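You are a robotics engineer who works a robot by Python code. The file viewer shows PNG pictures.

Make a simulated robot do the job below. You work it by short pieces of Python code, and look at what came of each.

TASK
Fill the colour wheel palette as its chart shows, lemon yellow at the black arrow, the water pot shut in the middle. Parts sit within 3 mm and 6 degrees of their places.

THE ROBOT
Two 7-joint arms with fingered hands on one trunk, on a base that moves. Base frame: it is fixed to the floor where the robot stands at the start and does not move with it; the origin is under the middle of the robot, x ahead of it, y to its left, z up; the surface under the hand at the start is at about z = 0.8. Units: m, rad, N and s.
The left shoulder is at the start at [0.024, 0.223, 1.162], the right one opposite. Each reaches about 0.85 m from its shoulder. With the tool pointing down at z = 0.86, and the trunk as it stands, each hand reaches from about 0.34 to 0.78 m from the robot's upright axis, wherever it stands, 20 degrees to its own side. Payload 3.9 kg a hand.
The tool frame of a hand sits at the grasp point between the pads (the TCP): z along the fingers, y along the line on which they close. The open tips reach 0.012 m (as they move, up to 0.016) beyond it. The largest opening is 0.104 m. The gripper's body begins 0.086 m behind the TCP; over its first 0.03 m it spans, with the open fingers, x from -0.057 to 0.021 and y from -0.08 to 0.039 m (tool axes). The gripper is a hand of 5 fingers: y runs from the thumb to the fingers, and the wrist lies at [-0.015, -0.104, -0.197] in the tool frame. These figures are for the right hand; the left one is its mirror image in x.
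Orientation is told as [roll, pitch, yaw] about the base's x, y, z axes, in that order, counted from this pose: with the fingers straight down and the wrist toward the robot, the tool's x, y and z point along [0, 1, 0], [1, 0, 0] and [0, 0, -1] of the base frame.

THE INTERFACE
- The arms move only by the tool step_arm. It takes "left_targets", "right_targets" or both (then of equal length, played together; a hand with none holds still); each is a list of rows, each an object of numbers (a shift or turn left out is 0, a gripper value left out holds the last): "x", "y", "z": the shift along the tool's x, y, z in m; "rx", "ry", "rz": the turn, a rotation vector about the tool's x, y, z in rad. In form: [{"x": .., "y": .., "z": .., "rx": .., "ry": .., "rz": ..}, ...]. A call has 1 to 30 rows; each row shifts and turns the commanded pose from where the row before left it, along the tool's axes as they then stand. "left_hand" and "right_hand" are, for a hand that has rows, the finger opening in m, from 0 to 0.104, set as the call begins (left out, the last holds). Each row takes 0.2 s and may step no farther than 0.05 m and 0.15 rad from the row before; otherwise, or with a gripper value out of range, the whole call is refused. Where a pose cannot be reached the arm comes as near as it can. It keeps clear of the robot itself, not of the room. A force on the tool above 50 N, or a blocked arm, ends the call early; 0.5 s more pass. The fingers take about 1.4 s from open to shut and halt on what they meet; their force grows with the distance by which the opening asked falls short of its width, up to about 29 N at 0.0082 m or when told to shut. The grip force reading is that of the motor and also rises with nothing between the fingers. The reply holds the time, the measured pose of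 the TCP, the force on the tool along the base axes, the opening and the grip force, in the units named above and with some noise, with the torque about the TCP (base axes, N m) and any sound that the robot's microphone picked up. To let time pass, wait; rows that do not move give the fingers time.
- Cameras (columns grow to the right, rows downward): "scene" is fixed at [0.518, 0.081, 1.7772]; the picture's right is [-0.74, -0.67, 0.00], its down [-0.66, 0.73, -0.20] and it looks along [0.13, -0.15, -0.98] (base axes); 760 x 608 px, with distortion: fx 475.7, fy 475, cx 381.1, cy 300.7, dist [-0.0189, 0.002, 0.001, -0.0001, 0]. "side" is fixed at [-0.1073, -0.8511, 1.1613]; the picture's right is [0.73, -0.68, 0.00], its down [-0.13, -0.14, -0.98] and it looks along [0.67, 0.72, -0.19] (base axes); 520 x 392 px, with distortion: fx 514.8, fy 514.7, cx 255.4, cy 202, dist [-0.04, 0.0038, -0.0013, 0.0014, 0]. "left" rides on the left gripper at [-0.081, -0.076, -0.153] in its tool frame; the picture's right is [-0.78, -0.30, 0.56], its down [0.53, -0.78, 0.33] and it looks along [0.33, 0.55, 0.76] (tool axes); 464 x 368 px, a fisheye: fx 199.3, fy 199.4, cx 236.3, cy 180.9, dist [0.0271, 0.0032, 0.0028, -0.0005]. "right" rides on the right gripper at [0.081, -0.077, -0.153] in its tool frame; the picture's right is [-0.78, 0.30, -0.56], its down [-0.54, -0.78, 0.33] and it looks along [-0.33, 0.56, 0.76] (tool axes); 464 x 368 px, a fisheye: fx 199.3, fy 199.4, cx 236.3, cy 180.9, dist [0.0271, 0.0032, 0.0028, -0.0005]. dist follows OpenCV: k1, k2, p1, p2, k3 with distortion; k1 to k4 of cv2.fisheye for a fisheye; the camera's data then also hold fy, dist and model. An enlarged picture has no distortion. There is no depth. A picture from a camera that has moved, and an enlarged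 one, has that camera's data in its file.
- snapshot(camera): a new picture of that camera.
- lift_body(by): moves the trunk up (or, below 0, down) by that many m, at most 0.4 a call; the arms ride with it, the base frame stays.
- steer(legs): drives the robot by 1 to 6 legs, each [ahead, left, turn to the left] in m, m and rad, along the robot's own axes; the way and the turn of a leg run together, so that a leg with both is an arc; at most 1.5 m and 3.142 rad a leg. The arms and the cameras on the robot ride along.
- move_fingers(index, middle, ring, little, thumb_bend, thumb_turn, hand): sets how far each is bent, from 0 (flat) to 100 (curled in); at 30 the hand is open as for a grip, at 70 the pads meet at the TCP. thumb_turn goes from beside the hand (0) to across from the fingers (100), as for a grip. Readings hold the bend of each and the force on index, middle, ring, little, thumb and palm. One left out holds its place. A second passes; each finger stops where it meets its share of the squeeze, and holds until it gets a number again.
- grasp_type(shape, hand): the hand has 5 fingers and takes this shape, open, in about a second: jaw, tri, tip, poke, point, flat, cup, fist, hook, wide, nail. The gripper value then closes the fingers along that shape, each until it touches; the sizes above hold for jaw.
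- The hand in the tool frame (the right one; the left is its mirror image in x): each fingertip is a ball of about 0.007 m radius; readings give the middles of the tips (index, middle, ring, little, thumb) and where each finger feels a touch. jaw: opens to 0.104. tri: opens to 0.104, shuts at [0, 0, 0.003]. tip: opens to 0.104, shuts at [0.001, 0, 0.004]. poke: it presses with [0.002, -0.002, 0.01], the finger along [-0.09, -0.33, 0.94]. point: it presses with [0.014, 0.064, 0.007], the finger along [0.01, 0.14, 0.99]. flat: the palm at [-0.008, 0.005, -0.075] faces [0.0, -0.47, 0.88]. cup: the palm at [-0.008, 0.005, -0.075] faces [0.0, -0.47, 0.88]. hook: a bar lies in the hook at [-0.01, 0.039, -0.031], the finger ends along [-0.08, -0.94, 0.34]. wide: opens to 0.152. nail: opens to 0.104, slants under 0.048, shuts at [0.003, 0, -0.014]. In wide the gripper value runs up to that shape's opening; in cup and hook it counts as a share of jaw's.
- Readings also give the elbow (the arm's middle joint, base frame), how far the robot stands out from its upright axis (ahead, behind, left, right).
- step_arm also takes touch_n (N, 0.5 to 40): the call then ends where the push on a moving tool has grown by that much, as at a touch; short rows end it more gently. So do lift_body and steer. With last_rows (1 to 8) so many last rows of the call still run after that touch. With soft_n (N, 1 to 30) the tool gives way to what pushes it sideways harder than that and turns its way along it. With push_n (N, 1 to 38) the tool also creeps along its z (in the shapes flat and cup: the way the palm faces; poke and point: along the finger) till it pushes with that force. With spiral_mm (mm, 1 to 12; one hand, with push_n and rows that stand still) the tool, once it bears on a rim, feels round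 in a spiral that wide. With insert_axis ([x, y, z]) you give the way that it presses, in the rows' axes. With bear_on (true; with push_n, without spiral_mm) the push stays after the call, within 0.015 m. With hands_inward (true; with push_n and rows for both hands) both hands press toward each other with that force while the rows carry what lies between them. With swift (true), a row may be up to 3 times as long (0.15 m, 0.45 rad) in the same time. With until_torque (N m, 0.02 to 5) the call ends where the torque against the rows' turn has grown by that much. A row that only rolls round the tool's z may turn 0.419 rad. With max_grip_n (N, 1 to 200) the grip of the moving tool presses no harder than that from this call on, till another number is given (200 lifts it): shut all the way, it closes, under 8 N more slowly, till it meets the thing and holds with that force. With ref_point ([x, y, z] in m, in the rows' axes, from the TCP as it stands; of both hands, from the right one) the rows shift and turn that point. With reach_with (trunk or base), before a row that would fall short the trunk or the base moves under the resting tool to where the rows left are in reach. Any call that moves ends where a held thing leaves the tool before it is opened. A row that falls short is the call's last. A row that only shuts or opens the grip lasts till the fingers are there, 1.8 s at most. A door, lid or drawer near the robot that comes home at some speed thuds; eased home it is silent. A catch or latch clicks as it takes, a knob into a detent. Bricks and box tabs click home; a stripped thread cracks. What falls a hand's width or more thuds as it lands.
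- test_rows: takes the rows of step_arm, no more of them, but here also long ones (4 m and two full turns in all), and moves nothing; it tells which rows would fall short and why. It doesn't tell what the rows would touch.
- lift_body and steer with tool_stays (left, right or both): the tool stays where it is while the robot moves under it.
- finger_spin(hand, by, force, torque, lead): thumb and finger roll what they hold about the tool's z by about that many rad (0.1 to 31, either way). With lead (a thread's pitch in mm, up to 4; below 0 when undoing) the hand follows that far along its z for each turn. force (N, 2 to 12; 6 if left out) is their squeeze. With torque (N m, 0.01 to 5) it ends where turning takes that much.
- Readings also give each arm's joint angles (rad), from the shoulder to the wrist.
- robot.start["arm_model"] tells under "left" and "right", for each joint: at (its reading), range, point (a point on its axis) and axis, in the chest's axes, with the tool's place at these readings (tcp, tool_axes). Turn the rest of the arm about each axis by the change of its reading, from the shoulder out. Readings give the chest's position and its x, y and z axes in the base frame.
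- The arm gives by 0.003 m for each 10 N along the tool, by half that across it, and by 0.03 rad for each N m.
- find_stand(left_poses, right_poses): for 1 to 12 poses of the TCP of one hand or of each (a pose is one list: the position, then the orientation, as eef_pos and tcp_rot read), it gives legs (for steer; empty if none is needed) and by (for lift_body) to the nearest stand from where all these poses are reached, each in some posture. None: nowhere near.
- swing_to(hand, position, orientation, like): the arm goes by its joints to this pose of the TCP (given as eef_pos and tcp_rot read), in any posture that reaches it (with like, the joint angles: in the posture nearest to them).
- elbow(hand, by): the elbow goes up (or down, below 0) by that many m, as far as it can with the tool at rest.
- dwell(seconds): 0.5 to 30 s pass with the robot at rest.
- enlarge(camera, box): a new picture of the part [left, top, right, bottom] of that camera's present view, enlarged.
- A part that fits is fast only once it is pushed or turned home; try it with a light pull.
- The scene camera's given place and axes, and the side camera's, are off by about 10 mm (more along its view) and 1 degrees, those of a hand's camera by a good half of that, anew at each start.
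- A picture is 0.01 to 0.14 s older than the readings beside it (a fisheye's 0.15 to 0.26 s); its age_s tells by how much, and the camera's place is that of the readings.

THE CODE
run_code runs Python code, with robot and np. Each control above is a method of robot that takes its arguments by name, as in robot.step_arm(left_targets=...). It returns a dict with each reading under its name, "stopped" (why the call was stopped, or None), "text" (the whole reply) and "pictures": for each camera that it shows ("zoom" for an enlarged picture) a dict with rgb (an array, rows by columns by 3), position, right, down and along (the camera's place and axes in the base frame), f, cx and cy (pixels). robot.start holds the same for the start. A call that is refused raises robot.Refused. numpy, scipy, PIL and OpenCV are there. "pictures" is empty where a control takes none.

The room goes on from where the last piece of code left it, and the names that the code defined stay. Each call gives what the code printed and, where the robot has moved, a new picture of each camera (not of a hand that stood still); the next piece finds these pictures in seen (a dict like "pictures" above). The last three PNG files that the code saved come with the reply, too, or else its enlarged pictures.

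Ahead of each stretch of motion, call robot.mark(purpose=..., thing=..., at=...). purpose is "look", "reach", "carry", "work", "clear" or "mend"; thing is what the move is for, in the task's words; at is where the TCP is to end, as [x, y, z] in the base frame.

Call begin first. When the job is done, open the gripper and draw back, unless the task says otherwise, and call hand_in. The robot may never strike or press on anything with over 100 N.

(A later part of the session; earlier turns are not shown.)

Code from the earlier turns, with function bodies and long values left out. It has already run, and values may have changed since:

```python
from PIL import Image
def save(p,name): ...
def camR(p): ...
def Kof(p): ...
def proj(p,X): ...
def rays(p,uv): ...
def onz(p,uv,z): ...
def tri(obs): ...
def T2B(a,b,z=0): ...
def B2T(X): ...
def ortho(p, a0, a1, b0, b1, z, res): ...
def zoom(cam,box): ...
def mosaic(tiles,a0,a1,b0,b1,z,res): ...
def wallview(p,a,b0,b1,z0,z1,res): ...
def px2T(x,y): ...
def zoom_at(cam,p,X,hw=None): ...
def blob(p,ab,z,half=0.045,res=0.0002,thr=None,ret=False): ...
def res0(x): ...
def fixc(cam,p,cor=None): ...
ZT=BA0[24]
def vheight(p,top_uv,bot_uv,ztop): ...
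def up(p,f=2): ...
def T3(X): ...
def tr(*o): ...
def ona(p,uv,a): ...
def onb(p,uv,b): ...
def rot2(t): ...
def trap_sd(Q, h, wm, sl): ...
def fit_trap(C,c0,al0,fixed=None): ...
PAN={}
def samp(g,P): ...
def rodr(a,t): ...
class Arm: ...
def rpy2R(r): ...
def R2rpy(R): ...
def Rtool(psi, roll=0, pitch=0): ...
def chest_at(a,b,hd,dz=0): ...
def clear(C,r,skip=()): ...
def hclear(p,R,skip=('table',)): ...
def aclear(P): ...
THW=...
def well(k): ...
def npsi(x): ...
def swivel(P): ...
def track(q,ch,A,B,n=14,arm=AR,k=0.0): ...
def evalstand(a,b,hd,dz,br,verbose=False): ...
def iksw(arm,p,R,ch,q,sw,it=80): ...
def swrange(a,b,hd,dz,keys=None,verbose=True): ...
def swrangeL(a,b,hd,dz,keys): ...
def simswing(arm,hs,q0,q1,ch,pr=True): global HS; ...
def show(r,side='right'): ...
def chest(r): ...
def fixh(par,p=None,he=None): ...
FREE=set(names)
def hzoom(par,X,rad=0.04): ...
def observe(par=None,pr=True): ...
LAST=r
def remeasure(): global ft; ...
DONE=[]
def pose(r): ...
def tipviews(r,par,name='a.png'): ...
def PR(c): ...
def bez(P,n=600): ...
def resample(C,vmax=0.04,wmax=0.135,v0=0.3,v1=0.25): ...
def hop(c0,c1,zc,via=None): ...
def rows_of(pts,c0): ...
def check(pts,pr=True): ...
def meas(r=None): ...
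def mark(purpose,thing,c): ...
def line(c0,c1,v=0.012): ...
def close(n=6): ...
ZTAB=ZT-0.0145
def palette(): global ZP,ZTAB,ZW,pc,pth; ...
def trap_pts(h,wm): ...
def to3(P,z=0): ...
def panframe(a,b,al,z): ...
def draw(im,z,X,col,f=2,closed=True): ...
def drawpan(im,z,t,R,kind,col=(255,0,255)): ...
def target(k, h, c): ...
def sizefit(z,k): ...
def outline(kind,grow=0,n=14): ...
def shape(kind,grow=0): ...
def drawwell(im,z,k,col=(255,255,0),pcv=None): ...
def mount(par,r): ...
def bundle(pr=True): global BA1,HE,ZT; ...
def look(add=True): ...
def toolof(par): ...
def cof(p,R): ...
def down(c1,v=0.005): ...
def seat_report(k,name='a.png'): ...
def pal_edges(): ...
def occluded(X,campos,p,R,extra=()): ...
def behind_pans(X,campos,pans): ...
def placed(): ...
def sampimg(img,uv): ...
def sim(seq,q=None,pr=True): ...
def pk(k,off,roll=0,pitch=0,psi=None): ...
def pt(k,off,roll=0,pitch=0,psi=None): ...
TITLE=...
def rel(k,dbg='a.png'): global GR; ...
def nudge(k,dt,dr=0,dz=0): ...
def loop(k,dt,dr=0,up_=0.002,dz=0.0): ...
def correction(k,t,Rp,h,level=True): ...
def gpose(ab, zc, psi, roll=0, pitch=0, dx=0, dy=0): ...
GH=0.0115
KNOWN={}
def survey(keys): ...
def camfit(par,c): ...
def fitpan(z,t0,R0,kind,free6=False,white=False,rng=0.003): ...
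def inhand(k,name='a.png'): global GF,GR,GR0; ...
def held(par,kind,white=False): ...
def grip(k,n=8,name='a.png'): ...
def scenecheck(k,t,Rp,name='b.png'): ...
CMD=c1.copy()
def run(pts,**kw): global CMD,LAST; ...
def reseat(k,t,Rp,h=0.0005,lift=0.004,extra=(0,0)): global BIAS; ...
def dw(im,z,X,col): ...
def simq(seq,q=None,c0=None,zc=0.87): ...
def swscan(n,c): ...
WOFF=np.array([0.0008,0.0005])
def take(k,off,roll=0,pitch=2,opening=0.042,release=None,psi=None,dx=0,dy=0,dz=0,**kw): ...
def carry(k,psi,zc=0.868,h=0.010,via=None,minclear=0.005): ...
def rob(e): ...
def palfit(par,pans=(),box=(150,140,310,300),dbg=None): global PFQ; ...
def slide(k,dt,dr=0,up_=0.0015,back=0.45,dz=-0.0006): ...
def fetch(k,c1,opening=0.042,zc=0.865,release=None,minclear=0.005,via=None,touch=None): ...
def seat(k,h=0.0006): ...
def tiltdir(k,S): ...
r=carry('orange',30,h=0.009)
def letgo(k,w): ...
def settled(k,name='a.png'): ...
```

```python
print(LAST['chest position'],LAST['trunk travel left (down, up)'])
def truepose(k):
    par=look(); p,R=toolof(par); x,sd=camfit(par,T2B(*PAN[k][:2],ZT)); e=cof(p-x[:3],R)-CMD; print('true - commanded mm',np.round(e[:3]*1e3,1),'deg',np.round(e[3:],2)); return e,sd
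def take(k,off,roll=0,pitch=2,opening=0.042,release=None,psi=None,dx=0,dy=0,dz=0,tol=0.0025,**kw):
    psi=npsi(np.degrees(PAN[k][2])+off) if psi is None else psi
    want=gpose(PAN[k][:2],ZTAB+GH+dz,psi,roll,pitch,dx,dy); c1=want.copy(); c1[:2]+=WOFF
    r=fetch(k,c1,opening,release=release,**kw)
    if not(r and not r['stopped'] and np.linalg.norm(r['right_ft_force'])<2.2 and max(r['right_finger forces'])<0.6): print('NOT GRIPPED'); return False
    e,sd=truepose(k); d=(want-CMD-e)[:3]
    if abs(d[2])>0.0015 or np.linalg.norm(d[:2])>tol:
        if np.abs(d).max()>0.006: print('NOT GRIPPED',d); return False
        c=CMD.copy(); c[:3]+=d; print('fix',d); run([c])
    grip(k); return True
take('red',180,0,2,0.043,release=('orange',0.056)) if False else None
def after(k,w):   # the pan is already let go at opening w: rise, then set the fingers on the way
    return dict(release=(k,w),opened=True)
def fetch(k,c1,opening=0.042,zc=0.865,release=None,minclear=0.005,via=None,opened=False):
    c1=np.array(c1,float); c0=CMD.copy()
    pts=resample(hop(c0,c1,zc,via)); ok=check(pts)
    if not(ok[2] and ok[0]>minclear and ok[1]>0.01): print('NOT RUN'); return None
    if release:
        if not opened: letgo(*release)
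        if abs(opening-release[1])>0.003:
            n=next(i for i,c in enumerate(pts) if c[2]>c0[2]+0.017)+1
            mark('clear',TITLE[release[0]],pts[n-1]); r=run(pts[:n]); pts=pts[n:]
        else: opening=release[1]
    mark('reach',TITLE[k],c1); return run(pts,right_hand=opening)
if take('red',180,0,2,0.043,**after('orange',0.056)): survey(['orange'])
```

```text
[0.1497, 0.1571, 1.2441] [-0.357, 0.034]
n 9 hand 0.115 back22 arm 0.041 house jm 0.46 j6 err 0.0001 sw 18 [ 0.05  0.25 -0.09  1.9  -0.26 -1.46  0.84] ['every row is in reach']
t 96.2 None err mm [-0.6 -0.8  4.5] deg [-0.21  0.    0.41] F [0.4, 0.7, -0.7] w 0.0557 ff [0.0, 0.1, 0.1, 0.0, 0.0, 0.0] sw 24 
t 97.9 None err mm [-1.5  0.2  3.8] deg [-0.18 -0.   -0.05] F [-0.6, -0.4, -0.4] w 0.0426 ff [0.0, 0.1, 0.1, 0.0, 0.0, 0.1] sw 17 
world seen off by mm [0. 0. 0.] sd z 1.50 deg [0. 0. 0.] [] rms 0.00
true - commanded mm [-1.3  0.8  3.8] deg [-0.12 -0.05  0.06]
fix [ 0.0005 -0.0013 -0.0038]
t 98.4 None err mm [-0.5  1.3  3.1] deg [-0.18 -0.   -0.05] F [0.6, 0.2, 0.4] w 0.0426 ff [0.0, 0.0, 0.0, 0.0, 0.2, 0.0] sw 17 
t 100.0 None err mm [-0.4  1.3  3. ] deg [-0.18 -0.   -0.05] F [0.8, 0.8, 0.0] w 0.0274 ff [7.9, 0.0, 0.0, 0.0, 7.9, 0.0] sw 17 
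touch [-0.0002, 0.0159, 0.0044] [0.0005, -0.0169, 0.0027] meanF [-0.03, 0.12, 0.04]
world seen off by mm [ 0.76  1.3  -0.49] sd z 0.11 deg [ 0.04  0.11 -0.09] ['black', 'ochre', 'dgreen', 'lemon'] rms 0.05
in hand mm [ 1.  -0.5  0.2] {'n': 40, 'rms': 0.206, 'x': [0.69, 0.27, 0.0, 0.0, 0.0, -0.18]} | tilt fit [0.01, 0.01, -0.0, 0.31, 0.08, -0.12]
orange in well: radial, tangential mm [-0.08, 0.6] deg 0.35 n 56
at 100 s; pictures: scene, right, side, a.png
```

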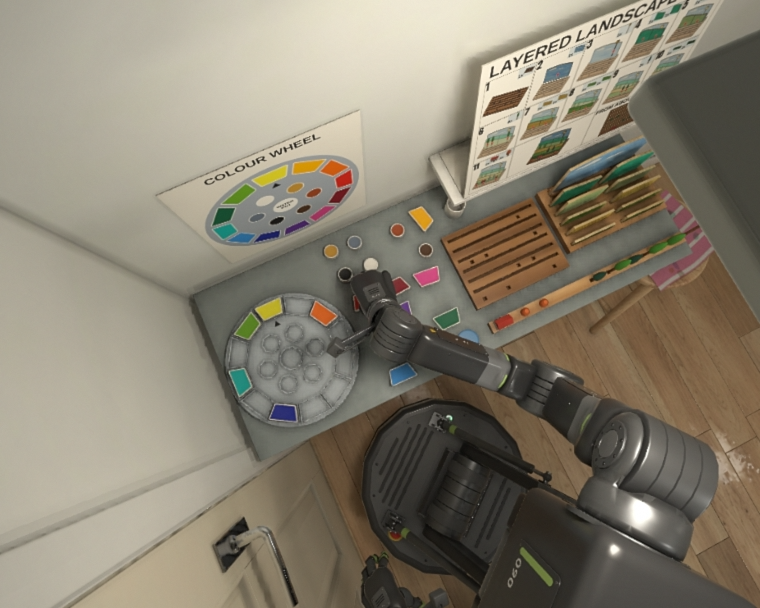

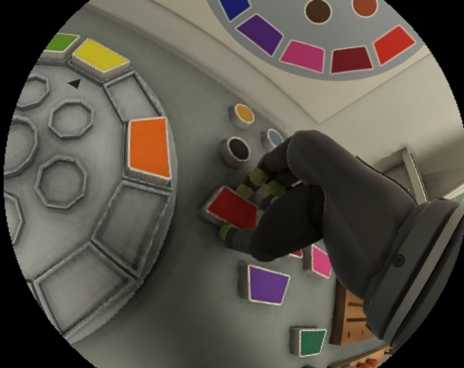

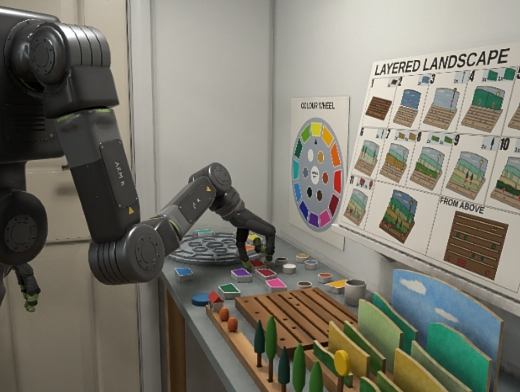

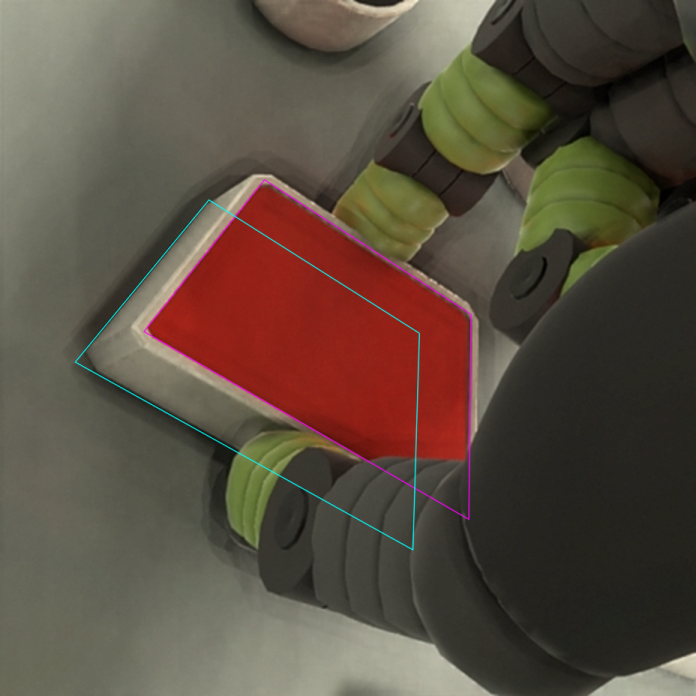

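```python
CMD[:3]+=[-0.0006,0.0005,0.0035]
def still(pts,n=2): return list(pts)+[pts[-1]]*n
def carry(k,psi,zc=0.868,h=0.010,via=None,minclear=0.005):
    c1=target(k,h,[0,0,0,psi,CMD[4],CMD[5]]); c1[:2]+=WOFF; pts=resample(hop(CMD,c1,zc,via),v1=0.2); ok=check(pts)
    if not(ok[2] and ok[0]>minclear and ok[1]>0.01): print('NOT RUN'); return None
    mark('carry',TITLE[k],c1); return run(still(pts))
def seat(k,h=0.0008):
    t,Rp,d,info=rel(k,'b.png')
    if info['n']<22 or np.abs(d[:2]).max()>4.2 or abs(d[2]-10)>4 or PFQ<0.55: print('CHECK FIRST'); return
    c1=correction(k,t,Rp,h,level=False); mark('carry',TITLE[k],c1); r=run(still(down(c1),1),touch_n=2.5); S=rel(k); tiltdir(k,S); return S
def fetch(k,c1,opening=0.042,zc=0.865,release=None,minclear=0.005,via=None,opened=False):
    c1=np.array(c1,float); c0=CMD.copy()
    pts=resample(hop(c0,c1,zc,via),v1=0.2); ok=check(pts)
    if not(ok[2] and ok[0]>minclear and ok[1]>0.01): print('NOT RUN'); return None
    if release:
        if not opened: letgo(*release)
        if abs(opening-release[1])>0.003:
            n=next(i for i,c in enumerate(pts) if c[2]>c0[2]+0.017)+1
            mark('clear',TITLE[release[0]],pts[n-1]); r=run(pts[:n]); pts=pts[n:]
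        else: opening=release[1]
    mark('reach',TITLE[k],c1); return run(still(pts,1),right_hand=opening)
r=carry('red',90)
if r and not r['stopped']: S=seat('red',0.0012)
```

```text
n 16 hand 0.127 back2 arm 0.055 house jm 0.47 j4 err 0.0000 sw 46 [ 0.25  0.65 -0.31  1.73  1.06 -1.17 -0.6 ] ['every row is in reach']
t 103.7 None err mm [ 0.7 -1.1 -0.4] deg [-0.08 -0.    0.01] F [0.0, -0.2, -1.1] w 0.0274 ff [7.9, 0.0, 0.0, 0.0, 7.9, 0.0] sw 47 
palette seen off by mm [ 0.36  0.99 -0.48] deg [-0.01 -0.02  0.12] n 76 / 103
pan vs well mm [-0.9 -1.3  9.3] yaw -0.6 tilt 1.9 {'n': 41, 'rms': 0.065, 'x': [0.13, -0.13, -0.0, 0.55, -1.84, -0.46]}
corr mm [ 1.4  1.3 -8.1] deg [ 0.58 -0.    0.  ]
t 105.2 stopped in row 4 (right hand): the force on the tool changed by as much as was asked; the commanded pose now lies on the row's line, as far along as the tool got err mm [0.9 0.3 1.6] deg [-0.15 -0.06  0.01] F [-0.3, 0.0, 0.7] w 0.0275 ff [7.7, 0.0, 0.1, 0.0, 7.9, 0.0] sw 46 
palette seen off by mm [1.74 0.53 0.05] deg [-0.   -0.04  0.25] n 71 / 91
pan vs well mm [0.7 0.4 2.4] yaw -0.0 tilt 3.1 {'n': 43, 'rms': 0.119, 'x': [0.26, -0.33, -0.0, 2.52, -1.7, -0.24]}
radial, tangential: offset [-0.4  0.7] top leans deg [-1.6 -2.6]
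at 105 s; pictures: scene, right, side, b.png, a.png
```

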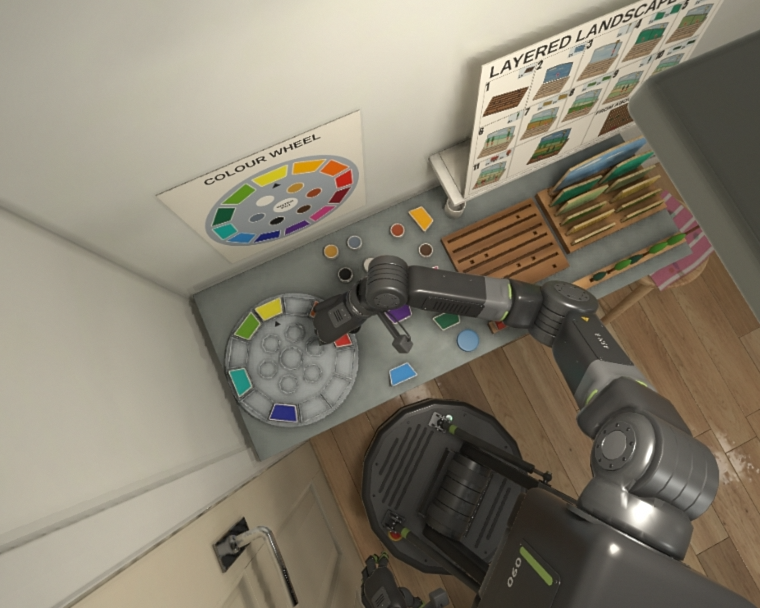

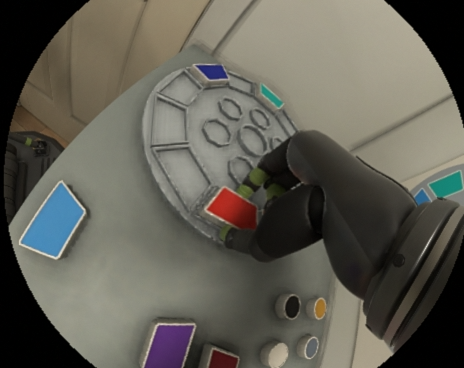

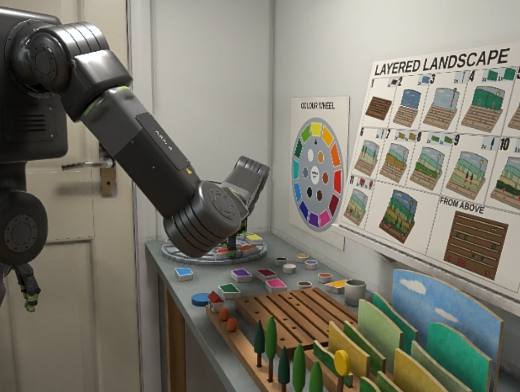

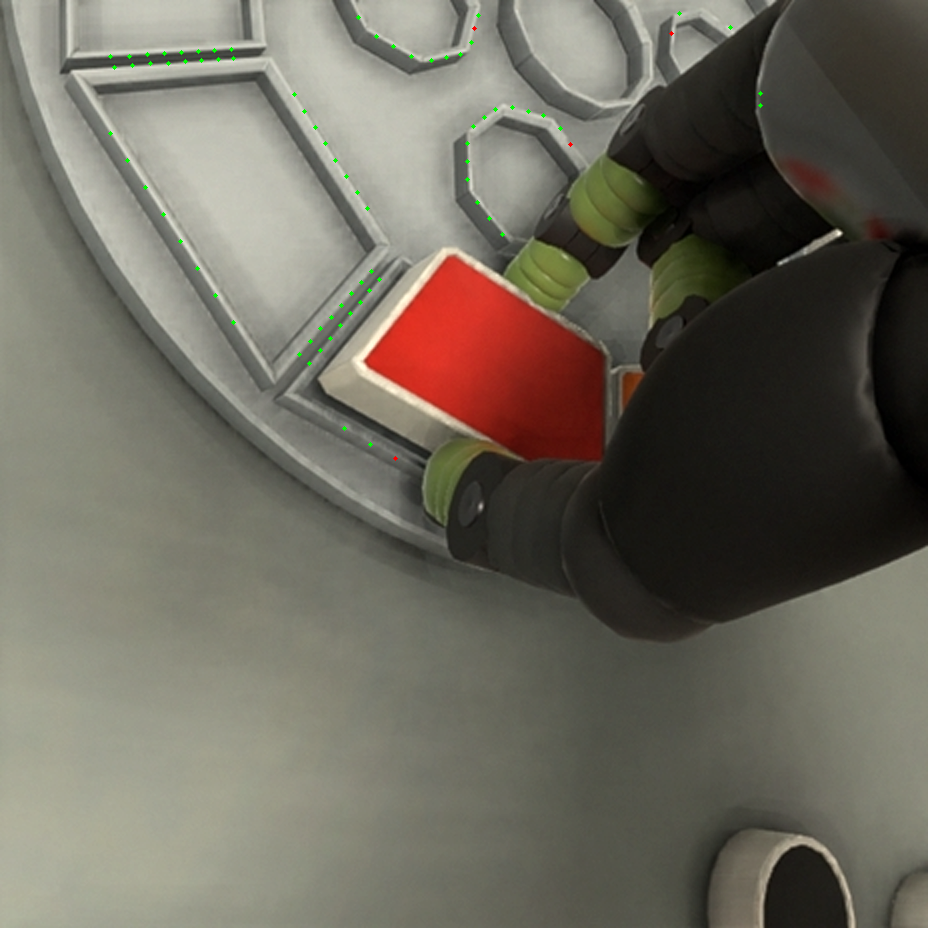

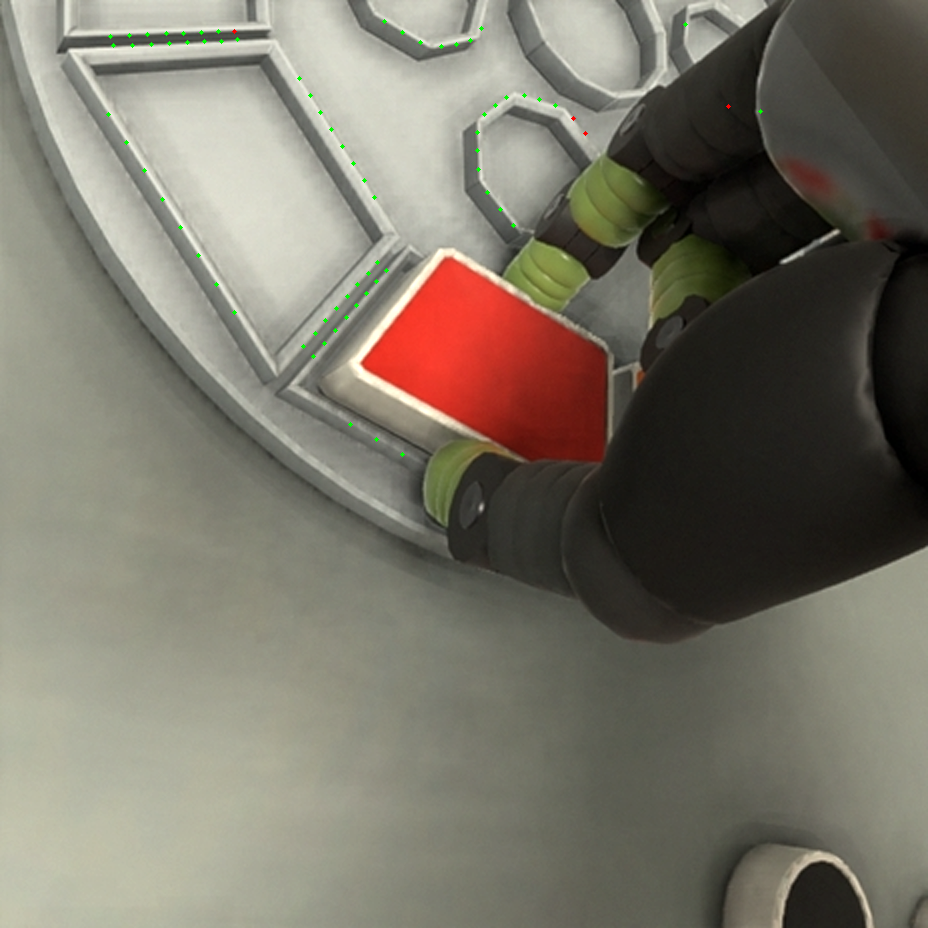

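```python
scenecheck('red',S[0],S[1])
slide('red',-0.0018,0.0005,0.0008,0.45,-0.0014); r=run([CMD]); S=rel('red'); tiltdir('red',S); scenecheck('red',S[0],S[1]);
```

```text
scene: vs well mm [0.6 0.7] {'n': 11, 'rms': 0.186, 'x': [-0.28, -0.15, 0.0, -0.0, 0.0, 0.7]}
t 106.4 None err mm [ 0.2 -0.6  1.9] deg [-0.15 -0.06  0.01] F [-0.4, -0.5, -1.0] w 0.0275 ff [7.1, 0.1, 0.0, 0.0, 8.3, 0.0] sw 47 
t 106.7 None err mm [ 0.2 -0.6  1.8] deg [-0.15 -0.06  0.01] F [-1.1, -0.8, 0.4] w 0.0275 ff [7.3, 0.0, 0.0, 0.1, 8.3, 0.0] sw 47 
palette seen off by mm [-0.43  1.66  1.24] deg [-0.    0.01  0.16] n 71 / 93
pan vs well mm [0.1 0.3 1.8] yaw 0.1 tilt 2.7 {'n': 43, 'rms': 0.105, 'x': [0.28, -0.07, -0.0, 1.83, -1.9, -0.07]}
radial, tangential: offset [-0.3  0.1] top leans deg [-1.9 -1.9]
scene: vs well mm [-0.1  0.4] {'n': 10, 'rms': 0.134, 'x': [-0.08, -0.26, -0.0, -0.0, 0.0, 0.06]}
at 107 s; pictures: scene, side, a.png, b.png
```

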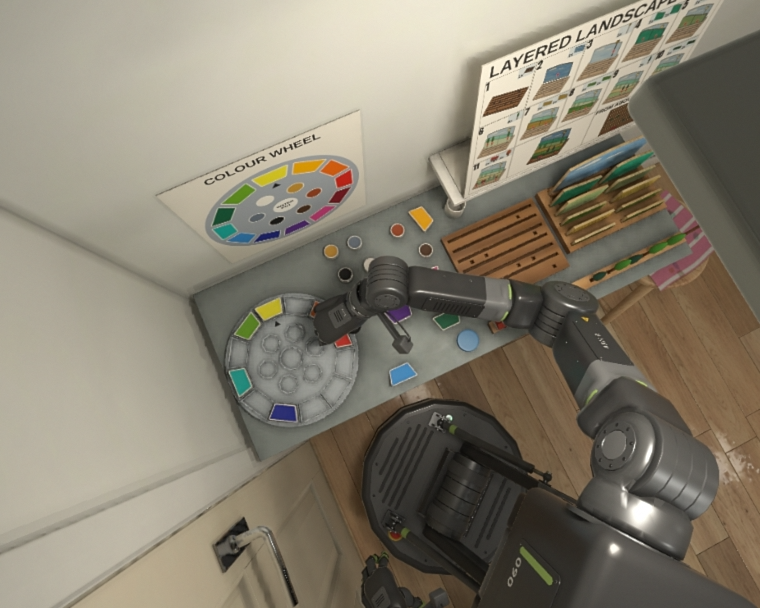

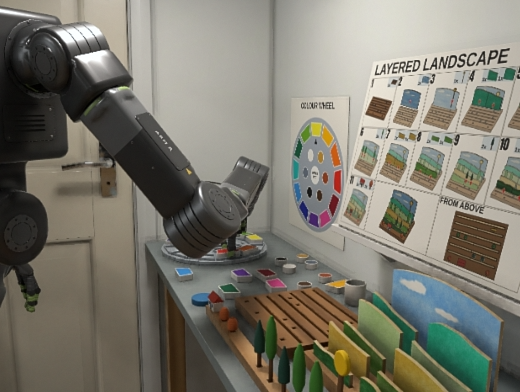

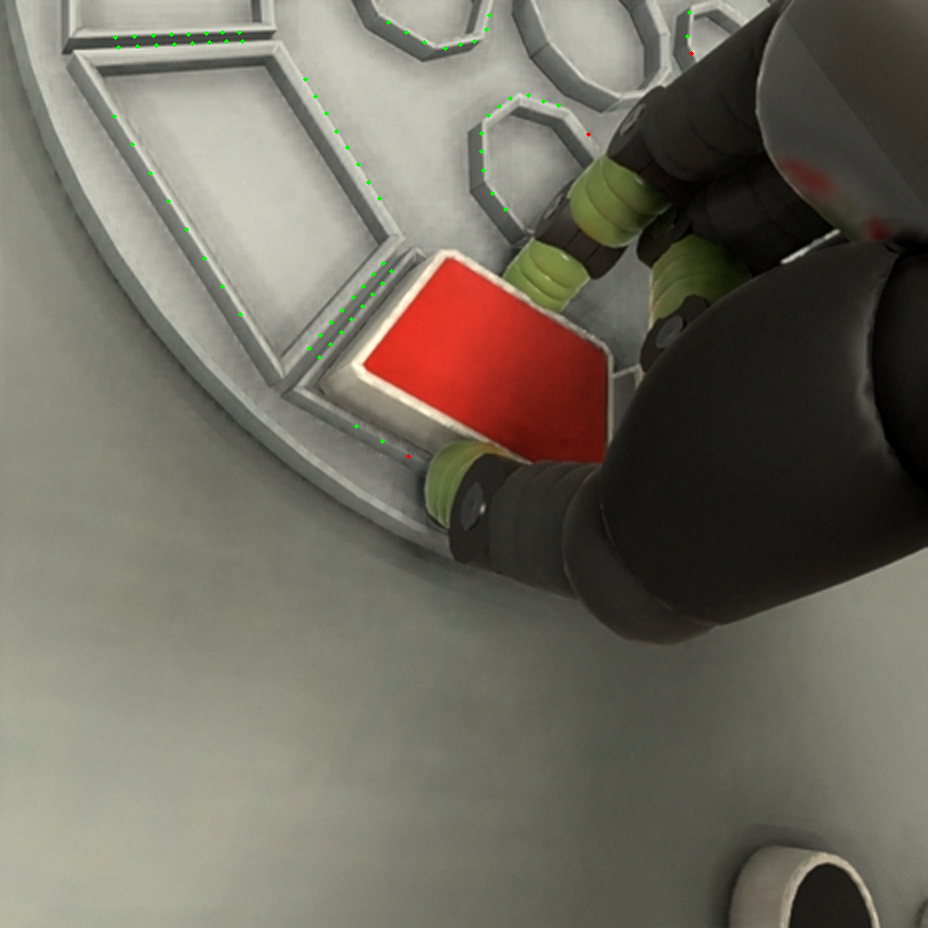

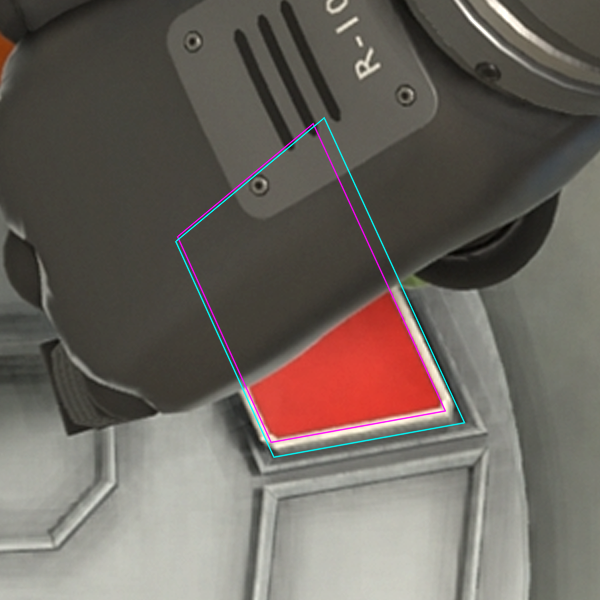

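```python
BIAS=-0.0002
def flat(S,k):
    w=well(k); n=np.degrees(rot2(-w[2])@B2T(S[1][:,2])); return np.abs(S[2][:2]).max()<1.3 and np.abs(n).max()<2.0 and S[3]['n']>=30
letgo('red',0.041); S=settled('red','b.png')
if flat(S,'red'):
    if take('dred',180,0,2,0.040,dy=0.0015,**after('red',0.041)): survey(['red'])
```

```text
t 108.3 None err mm [ 0.2 -0.4  1.7] deg [-0.15 -0.06  0.01] F [0.0, 0.4, -0.1] w 0.0397 ff [0.0, 0.1, 0.0, 0.1, 0.0, 0.1] sw 47 
palette seen off by mm [-0.41  1.63  1.25] deg [-0.01  0.01  0.19] n 74 / 93
{'n': 48, 'rms': 0.159, 'x': [-0.27, 0.16, -0.0, 0.3, -2.13, 0.18]}
radial, tangential: offset [-0.3  0.2] top leans deg [-2.1 -0.3]
at 108 s; pictures: scene, right, side, b.png
```

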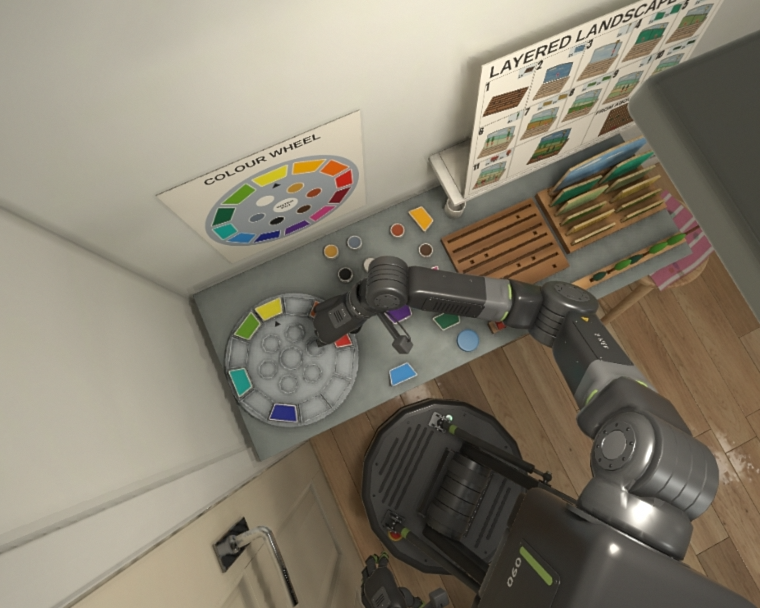

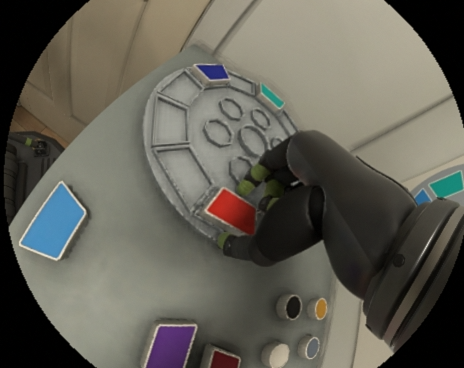

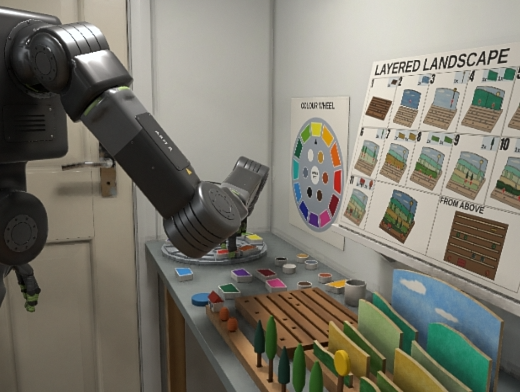

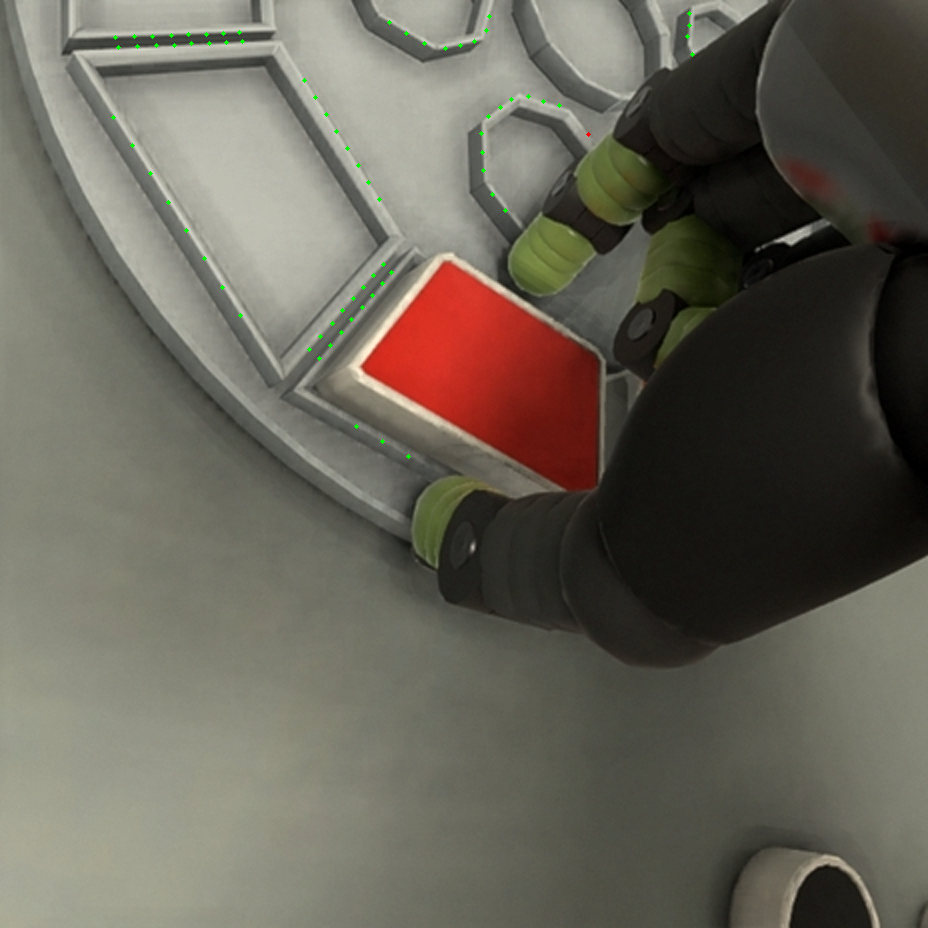

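```python
def flat(S,k):
    w=well(k); n=np.degrees(rot2(-w[2])@B2T(S[1][:,2])); return np.abs(S[2][:2]).max()<1.3 and abs(n[0])<3.2 and abs(n[1])<(2.2 if k in THW else 3.2) and S[3]['n']>=30
def take2(k,off,roll=0,pitch=2,opening=0.042,release=None,psi=None,dx=0,dy=0,dz=0,hv=0.016,**kw):
    psi=npsi(np.degrees(PAN[k][2])+off) if psi is None else psi
    want=gpose(PAN[k][:2],ZTAB+GH+dz,psi,roll,pitch,dx,dy); c1=want.copy(); c1[:2]+=WOFF; c1[2]+=hv
    r=fetch(k,c1,opening,release=release,**kw)
    if not(r and not r['stopped']): print('NOT GRIPPED'); return False
    e,sd=truepose(k)
    if np.abs(e[:3]).max()>0.006 or sd[2]>0.001: print('NOT GRIPPED'); return False
    c=want.copy(); c[:3]-=e[:3]; mark('reach',TITLE[k],c); r=run(down(c,0.008))
    if r['stopped'] or np.linalg.norm(r['right_ft_force'])>3: print('NOT GRIPPED'); return False
    grip(k); return True
if take2('dred',180,0,2,0.040,dy=0.0012,**after('red',0.041)): survey(['red'])
```

```text
n 15 hand 0.092 board12 arm 0.051 trees jm 0.40 j4 err 0.0000 sw 30 [-0.13  0.41  0.05  2.05 -0.01 -1.38  0.7 ] ['every row is in reach']
t 111.8 None err mm [-0.6 -1.4  1. ] deg [-0.04 -0.17 -0.05] F [-0.6, 0.3, 0.5] w 0.0402 ff [0.1, 0.0, 0.0, 0.0, 0.0, 0.1] sw 29 
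world seen off by mm [ 0.95 -0.42 -2.  ] sd z 0.16 deg [ 0.11  0.06 -0.06] ['grey', 'ochre', 'dgreen', 'orange'] rms 0.10
true - commanded mm [-0.3 -0.7  2.7] deg [-0.01 -0.12  0.03]
t 112.8 None err mm [-0.1  0.2  1.3] deg [-0.04 -0.17 -0.05] F [0.0, 0.6, 3.2] w 0.0402 ff [0.1, 0.1, 0.1, 0.1, 2.7, 0.0] sw 29 
NOT GRIPPED
at 113 s; pictures: scene, right, side, 427_zoom.png, 428_zoom.png, 429_zoom.png
```

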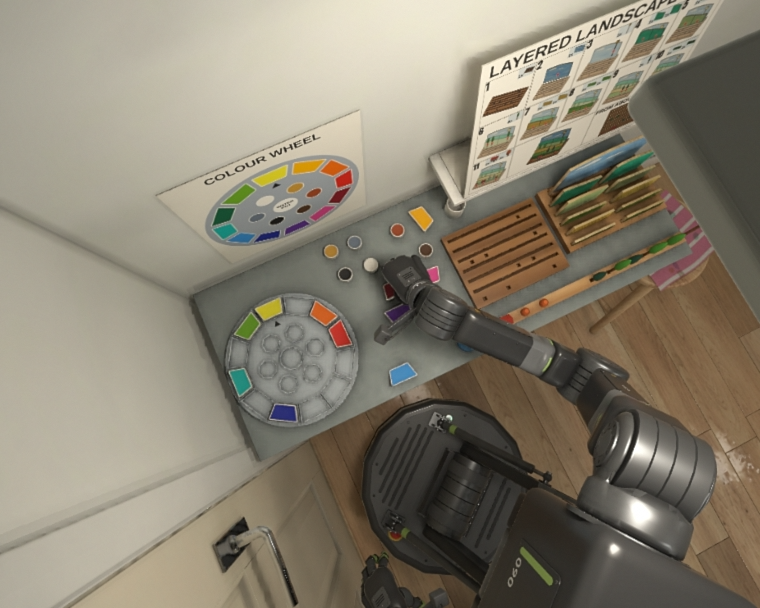

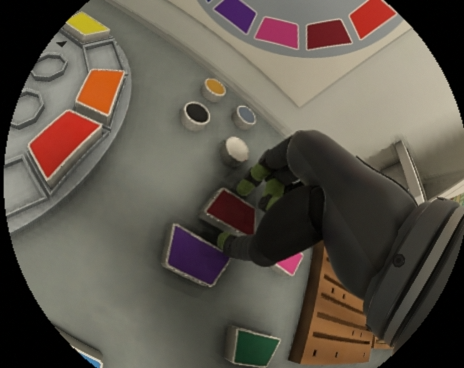

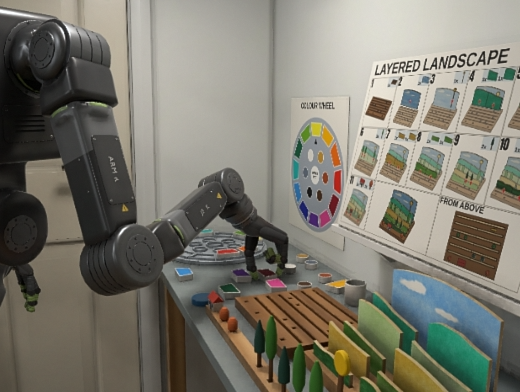

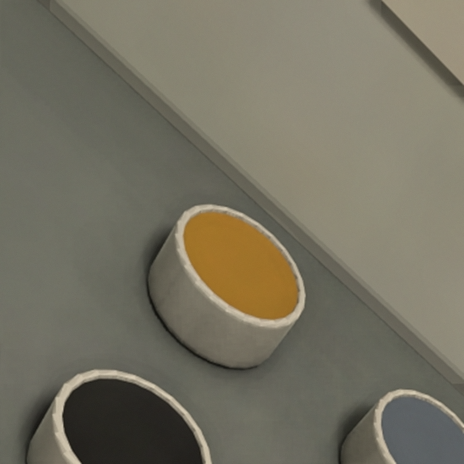

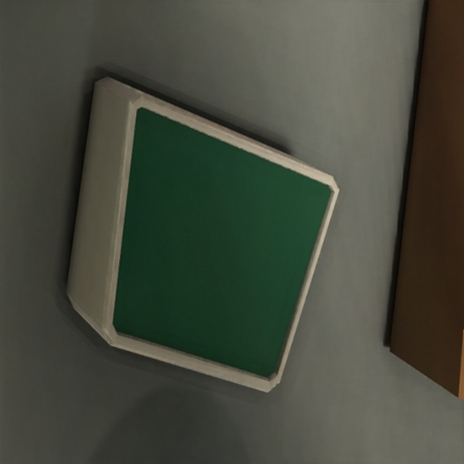

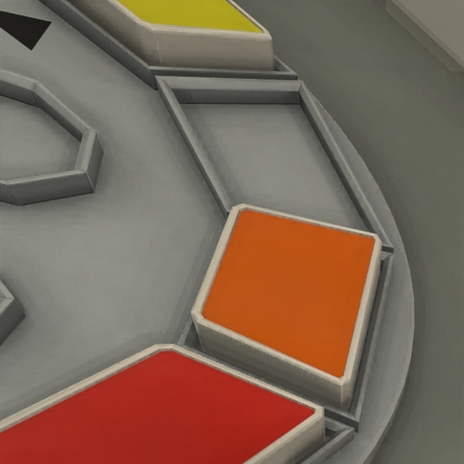

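```python
print(LAST['right_touch'],LAST['right_fingertips'][0],LAST['right_fingertips'][4]); print(CMD,ZTAB)
e,sd=truepose('dred'); par=look(False)
Image.fromarray(np.clip(up(hzoom(par,toolof(par)[0],0.06),1.7)*1.4,0,255).astype(np.uint8)).save('a.png')
Image.fromarray(up(zoom('side',[215,235,301,300]),1.5)).save('b.png')
```

```text
[None, None, None, None, [0.0034, -0.0324, 0.0121]] [-0.0004, 0.0274, 0.0049] [-0.0001, -0.029, 0.0033]
[0.6262 0.1651 0.812  4.4789 0.     2.    ] 0.7997247481126356
world seen off by mm [0. 0. 0.] sd z 1.50 deg [0. 0. 0.] [] rms 0.00
true - commanded mm [ 0.8 -0.9  1. ] deg [ 0.08 -0.04 -0.01]
at 113 s; pictures: a.png, b.png
```

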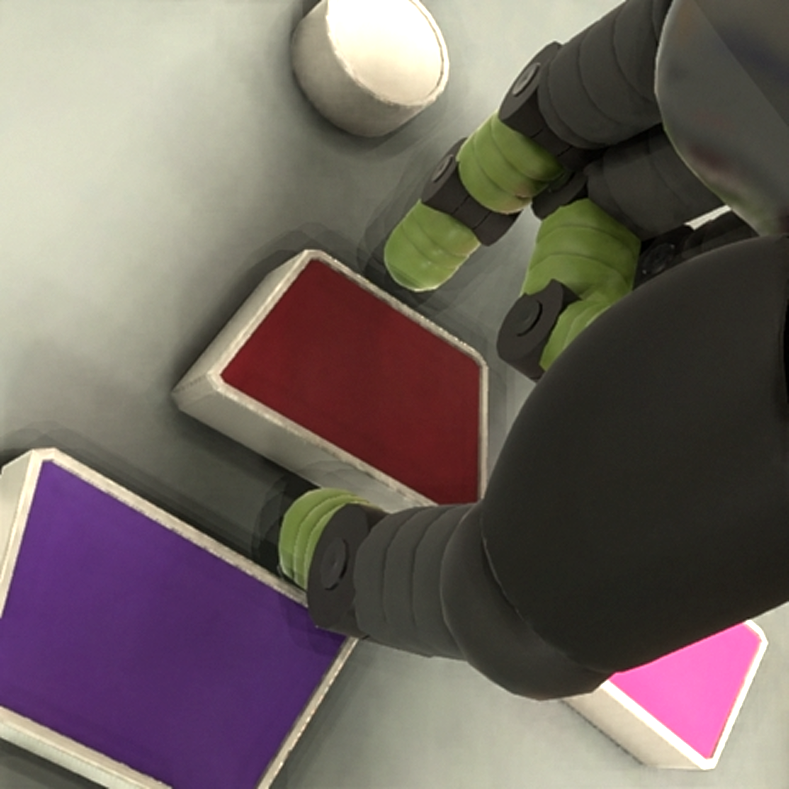

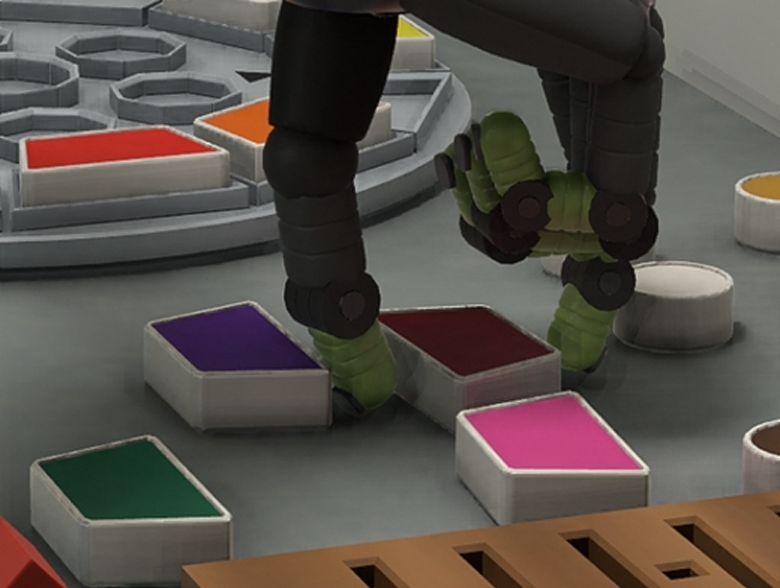

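```python
f=fixh(par); p,R=toolof(par); items={k:panframe(*PAN[k],ZT) for k in FREE}; items.update(KNOWN)
for k,(t0,R0) in items.items():
    uv=proj(f,t0)[0]; kind='w' if k in THW else 'r'
    if np.linalg.norm(t0-f['position'])>0.33 or np.hypot(uv[0]-236,uv[1]-181)>205 or not(20<uv[1]<348): continue
    oc=occluded(to3(shape(kind))@R0.T+t0,f['position'],p,R).any()
    z=hzoom(par,t0,0.04); t,Rp,info,U=fitpan(z,t0,R0,kind,False,False,0.004); print(k,oc,len(U),info,np.round((T3(t)-T3(t0))*1e3,1))
print(par['age_s'])
```

```text
purple True 47 {'n': 28, 'rms': 0.034, 'x': [0.18, 1.27, -0.0, 0.0, 0.0, -0.36]} [ 0.1  1.3 -0. ]
umber True 8 {'n': 6, 'rms': 0.262, 'x': [0.82, 2.92, -0.0, 0.0, 0.0, 0.0]} [ 0.8  2.9 -0. ]
sienna True 20 {'n': 10, 'rms': 0.276, 'x': [0.09, 4.61, 0.0, -0.0, 0.0, 0.0]} [0.1 4.6 0. ]
grey False 56 {'n': 25, 'rms': 0.261, 'x': [-5.85, 1.82, -0.0, -0.0, 0.0, 0.0]} [-5.8  1.8 -0. ]
black False 44 {'n': 22, 'rms': 0.247, 'x': [-3.04, 0.27, -0.0, 0.0, 0.0, 0.0]} [-3.   0.3 -0. ]
pink True 22 {'n': 19, 'rms': 0.04, 'x': [-1.78, 4.5, -0.0, 0.0, 0.0, 0.1]} [-1.4  4.6 -0. ]
dred True 40 {'n': 21, 'rms': 0.271, 'x': [1.87, -1.8, -0.0, -0.0, -0.0, -0.06]} [-2.   1.7 -0. ]
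yorange True 2 {'n': 2, 'rms': 0.002, 'x': [0.88, 0.98, -0.0, -0.0, 0.0, 0.64]} [-1.1  0.6 -0. ]
ochre False 38 {'n': 23, 'rms': 0.258, 'x': [-4.9, -0.05, -0.0, 0.0, -0.0, 0.0]} [-4.9 -0.1 -0. ]
orange False 42 {'n': 28, 'rms': 0.035, 'x': [0.28, -2.09, -0.0, -0.0, -0.0, -0.04]} [-1.7 -1.3 -0. ]
0.211
at 113 s; pictures: 447_zoom.png, 448_zoom.png, 449_zoom.png
```

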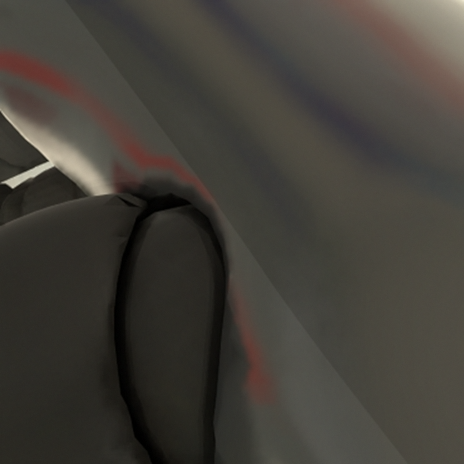

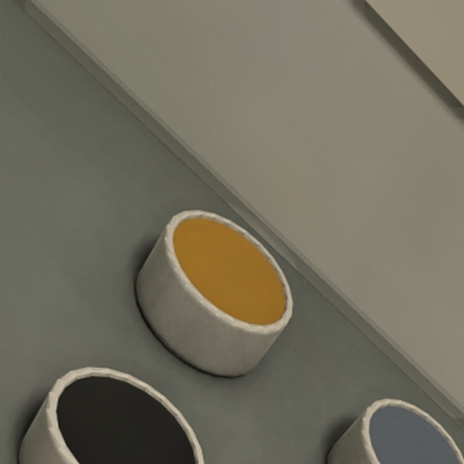

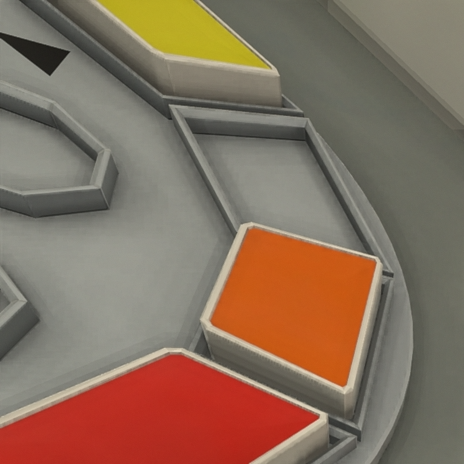

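```python
def still(pts,n=3): return list(pts)+[pts[-1]]*n
def fetch(k,c1,opening=0.042,zc=0.865,release=None,minclear=0.005,via=None,opened=False):
    c1=np.array(c1,float); c0=CMD.copy()
    pts=resample(hop(c0,c1,zc,via),v1=0.2); ok=check(pts)
    if not(ok[2] and ok[0]>minclear and ok[1]>0.01): print('NOT RUN'); return None
    if release:
        if not opened: letgo(*release)
        if abs(opening-release[1])>0.003:
            n=next(i for i,c in enumerate(pts) if c[2]>c0[2]+0.017)+1
            mark('clear',TITLE[release[0]],pts[n-1]); r=run(pts[:n]); pts=pts[n:]
        else: opening=release[1]
    mark('reach',TITLE[k],c1); return run(still(pts,3),right_hand=opening)
def seat(k,h=0.0008):
    t,Rp,d,info=rel(k,'b.png')
    if info['n']<22 or np.abs(d[:2]).max()>4.2 or abs(d[2]-10)>4 or PFQ<0.55: print('CHECK FIRST'); return
    c1=correction(k,t,Rp,h,level=False); mark('carry',TITLE[k],c1); r=run(still(down(c1),2),touch_n=2.5); S=rel(k); tiltdir(k,S); return S
c=CMD.copy(); c[2]+=0.0025; mark('reach',TITLE['dred'],c); run([c,c]); grip('dred'); survey(['red'])
```

```text
t 113.5 None err mm [ 0.8 -0.5  1.2] deg [ 0.02 -0.17  0.01] F [-0.2, 0.6, 0.0] w 0.0401 ff [0.0, 0.0, 0.0, 0.0, 0.0, 0.1] sw 29 
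t 115.0 None err mm [ 0.8 -0.5  1. ] deg [ 0.02 -0.17  0.01] F [0.3, -0.1, 0.3] w 0.027 ff [7.6, 0.0, 0.0, 0.0, 7.7, 0.0] sw 29 
touch [0.0014, 0.016, 0.0042] [0.0001, -0.0163, 0.0035] meanF [-0.12, 0.03, 0.22]
world seen off by mm [ 0.14  0.96 -0.88] sd z 0.33 deg [ 0.04  0.05 -0.05] ['grey', 'black', 'ochre', 'orange'] rms 0.03
in hand mm [ 0.8 -0.4  1.5] {'n': 38, 'rms': 0.151, 'x': [-0.4, -0.44, -0.0, -0.0, -0.0, 0.23]} | tilt fit [-0.04, 0.01, -0.0, -0.07, -0.74, 0.12]
red in well: radial, tangential mm [-0.43, 0.55] deg 0.4 n 56
at 115 s; pictures: scene, right, side, a.png
```

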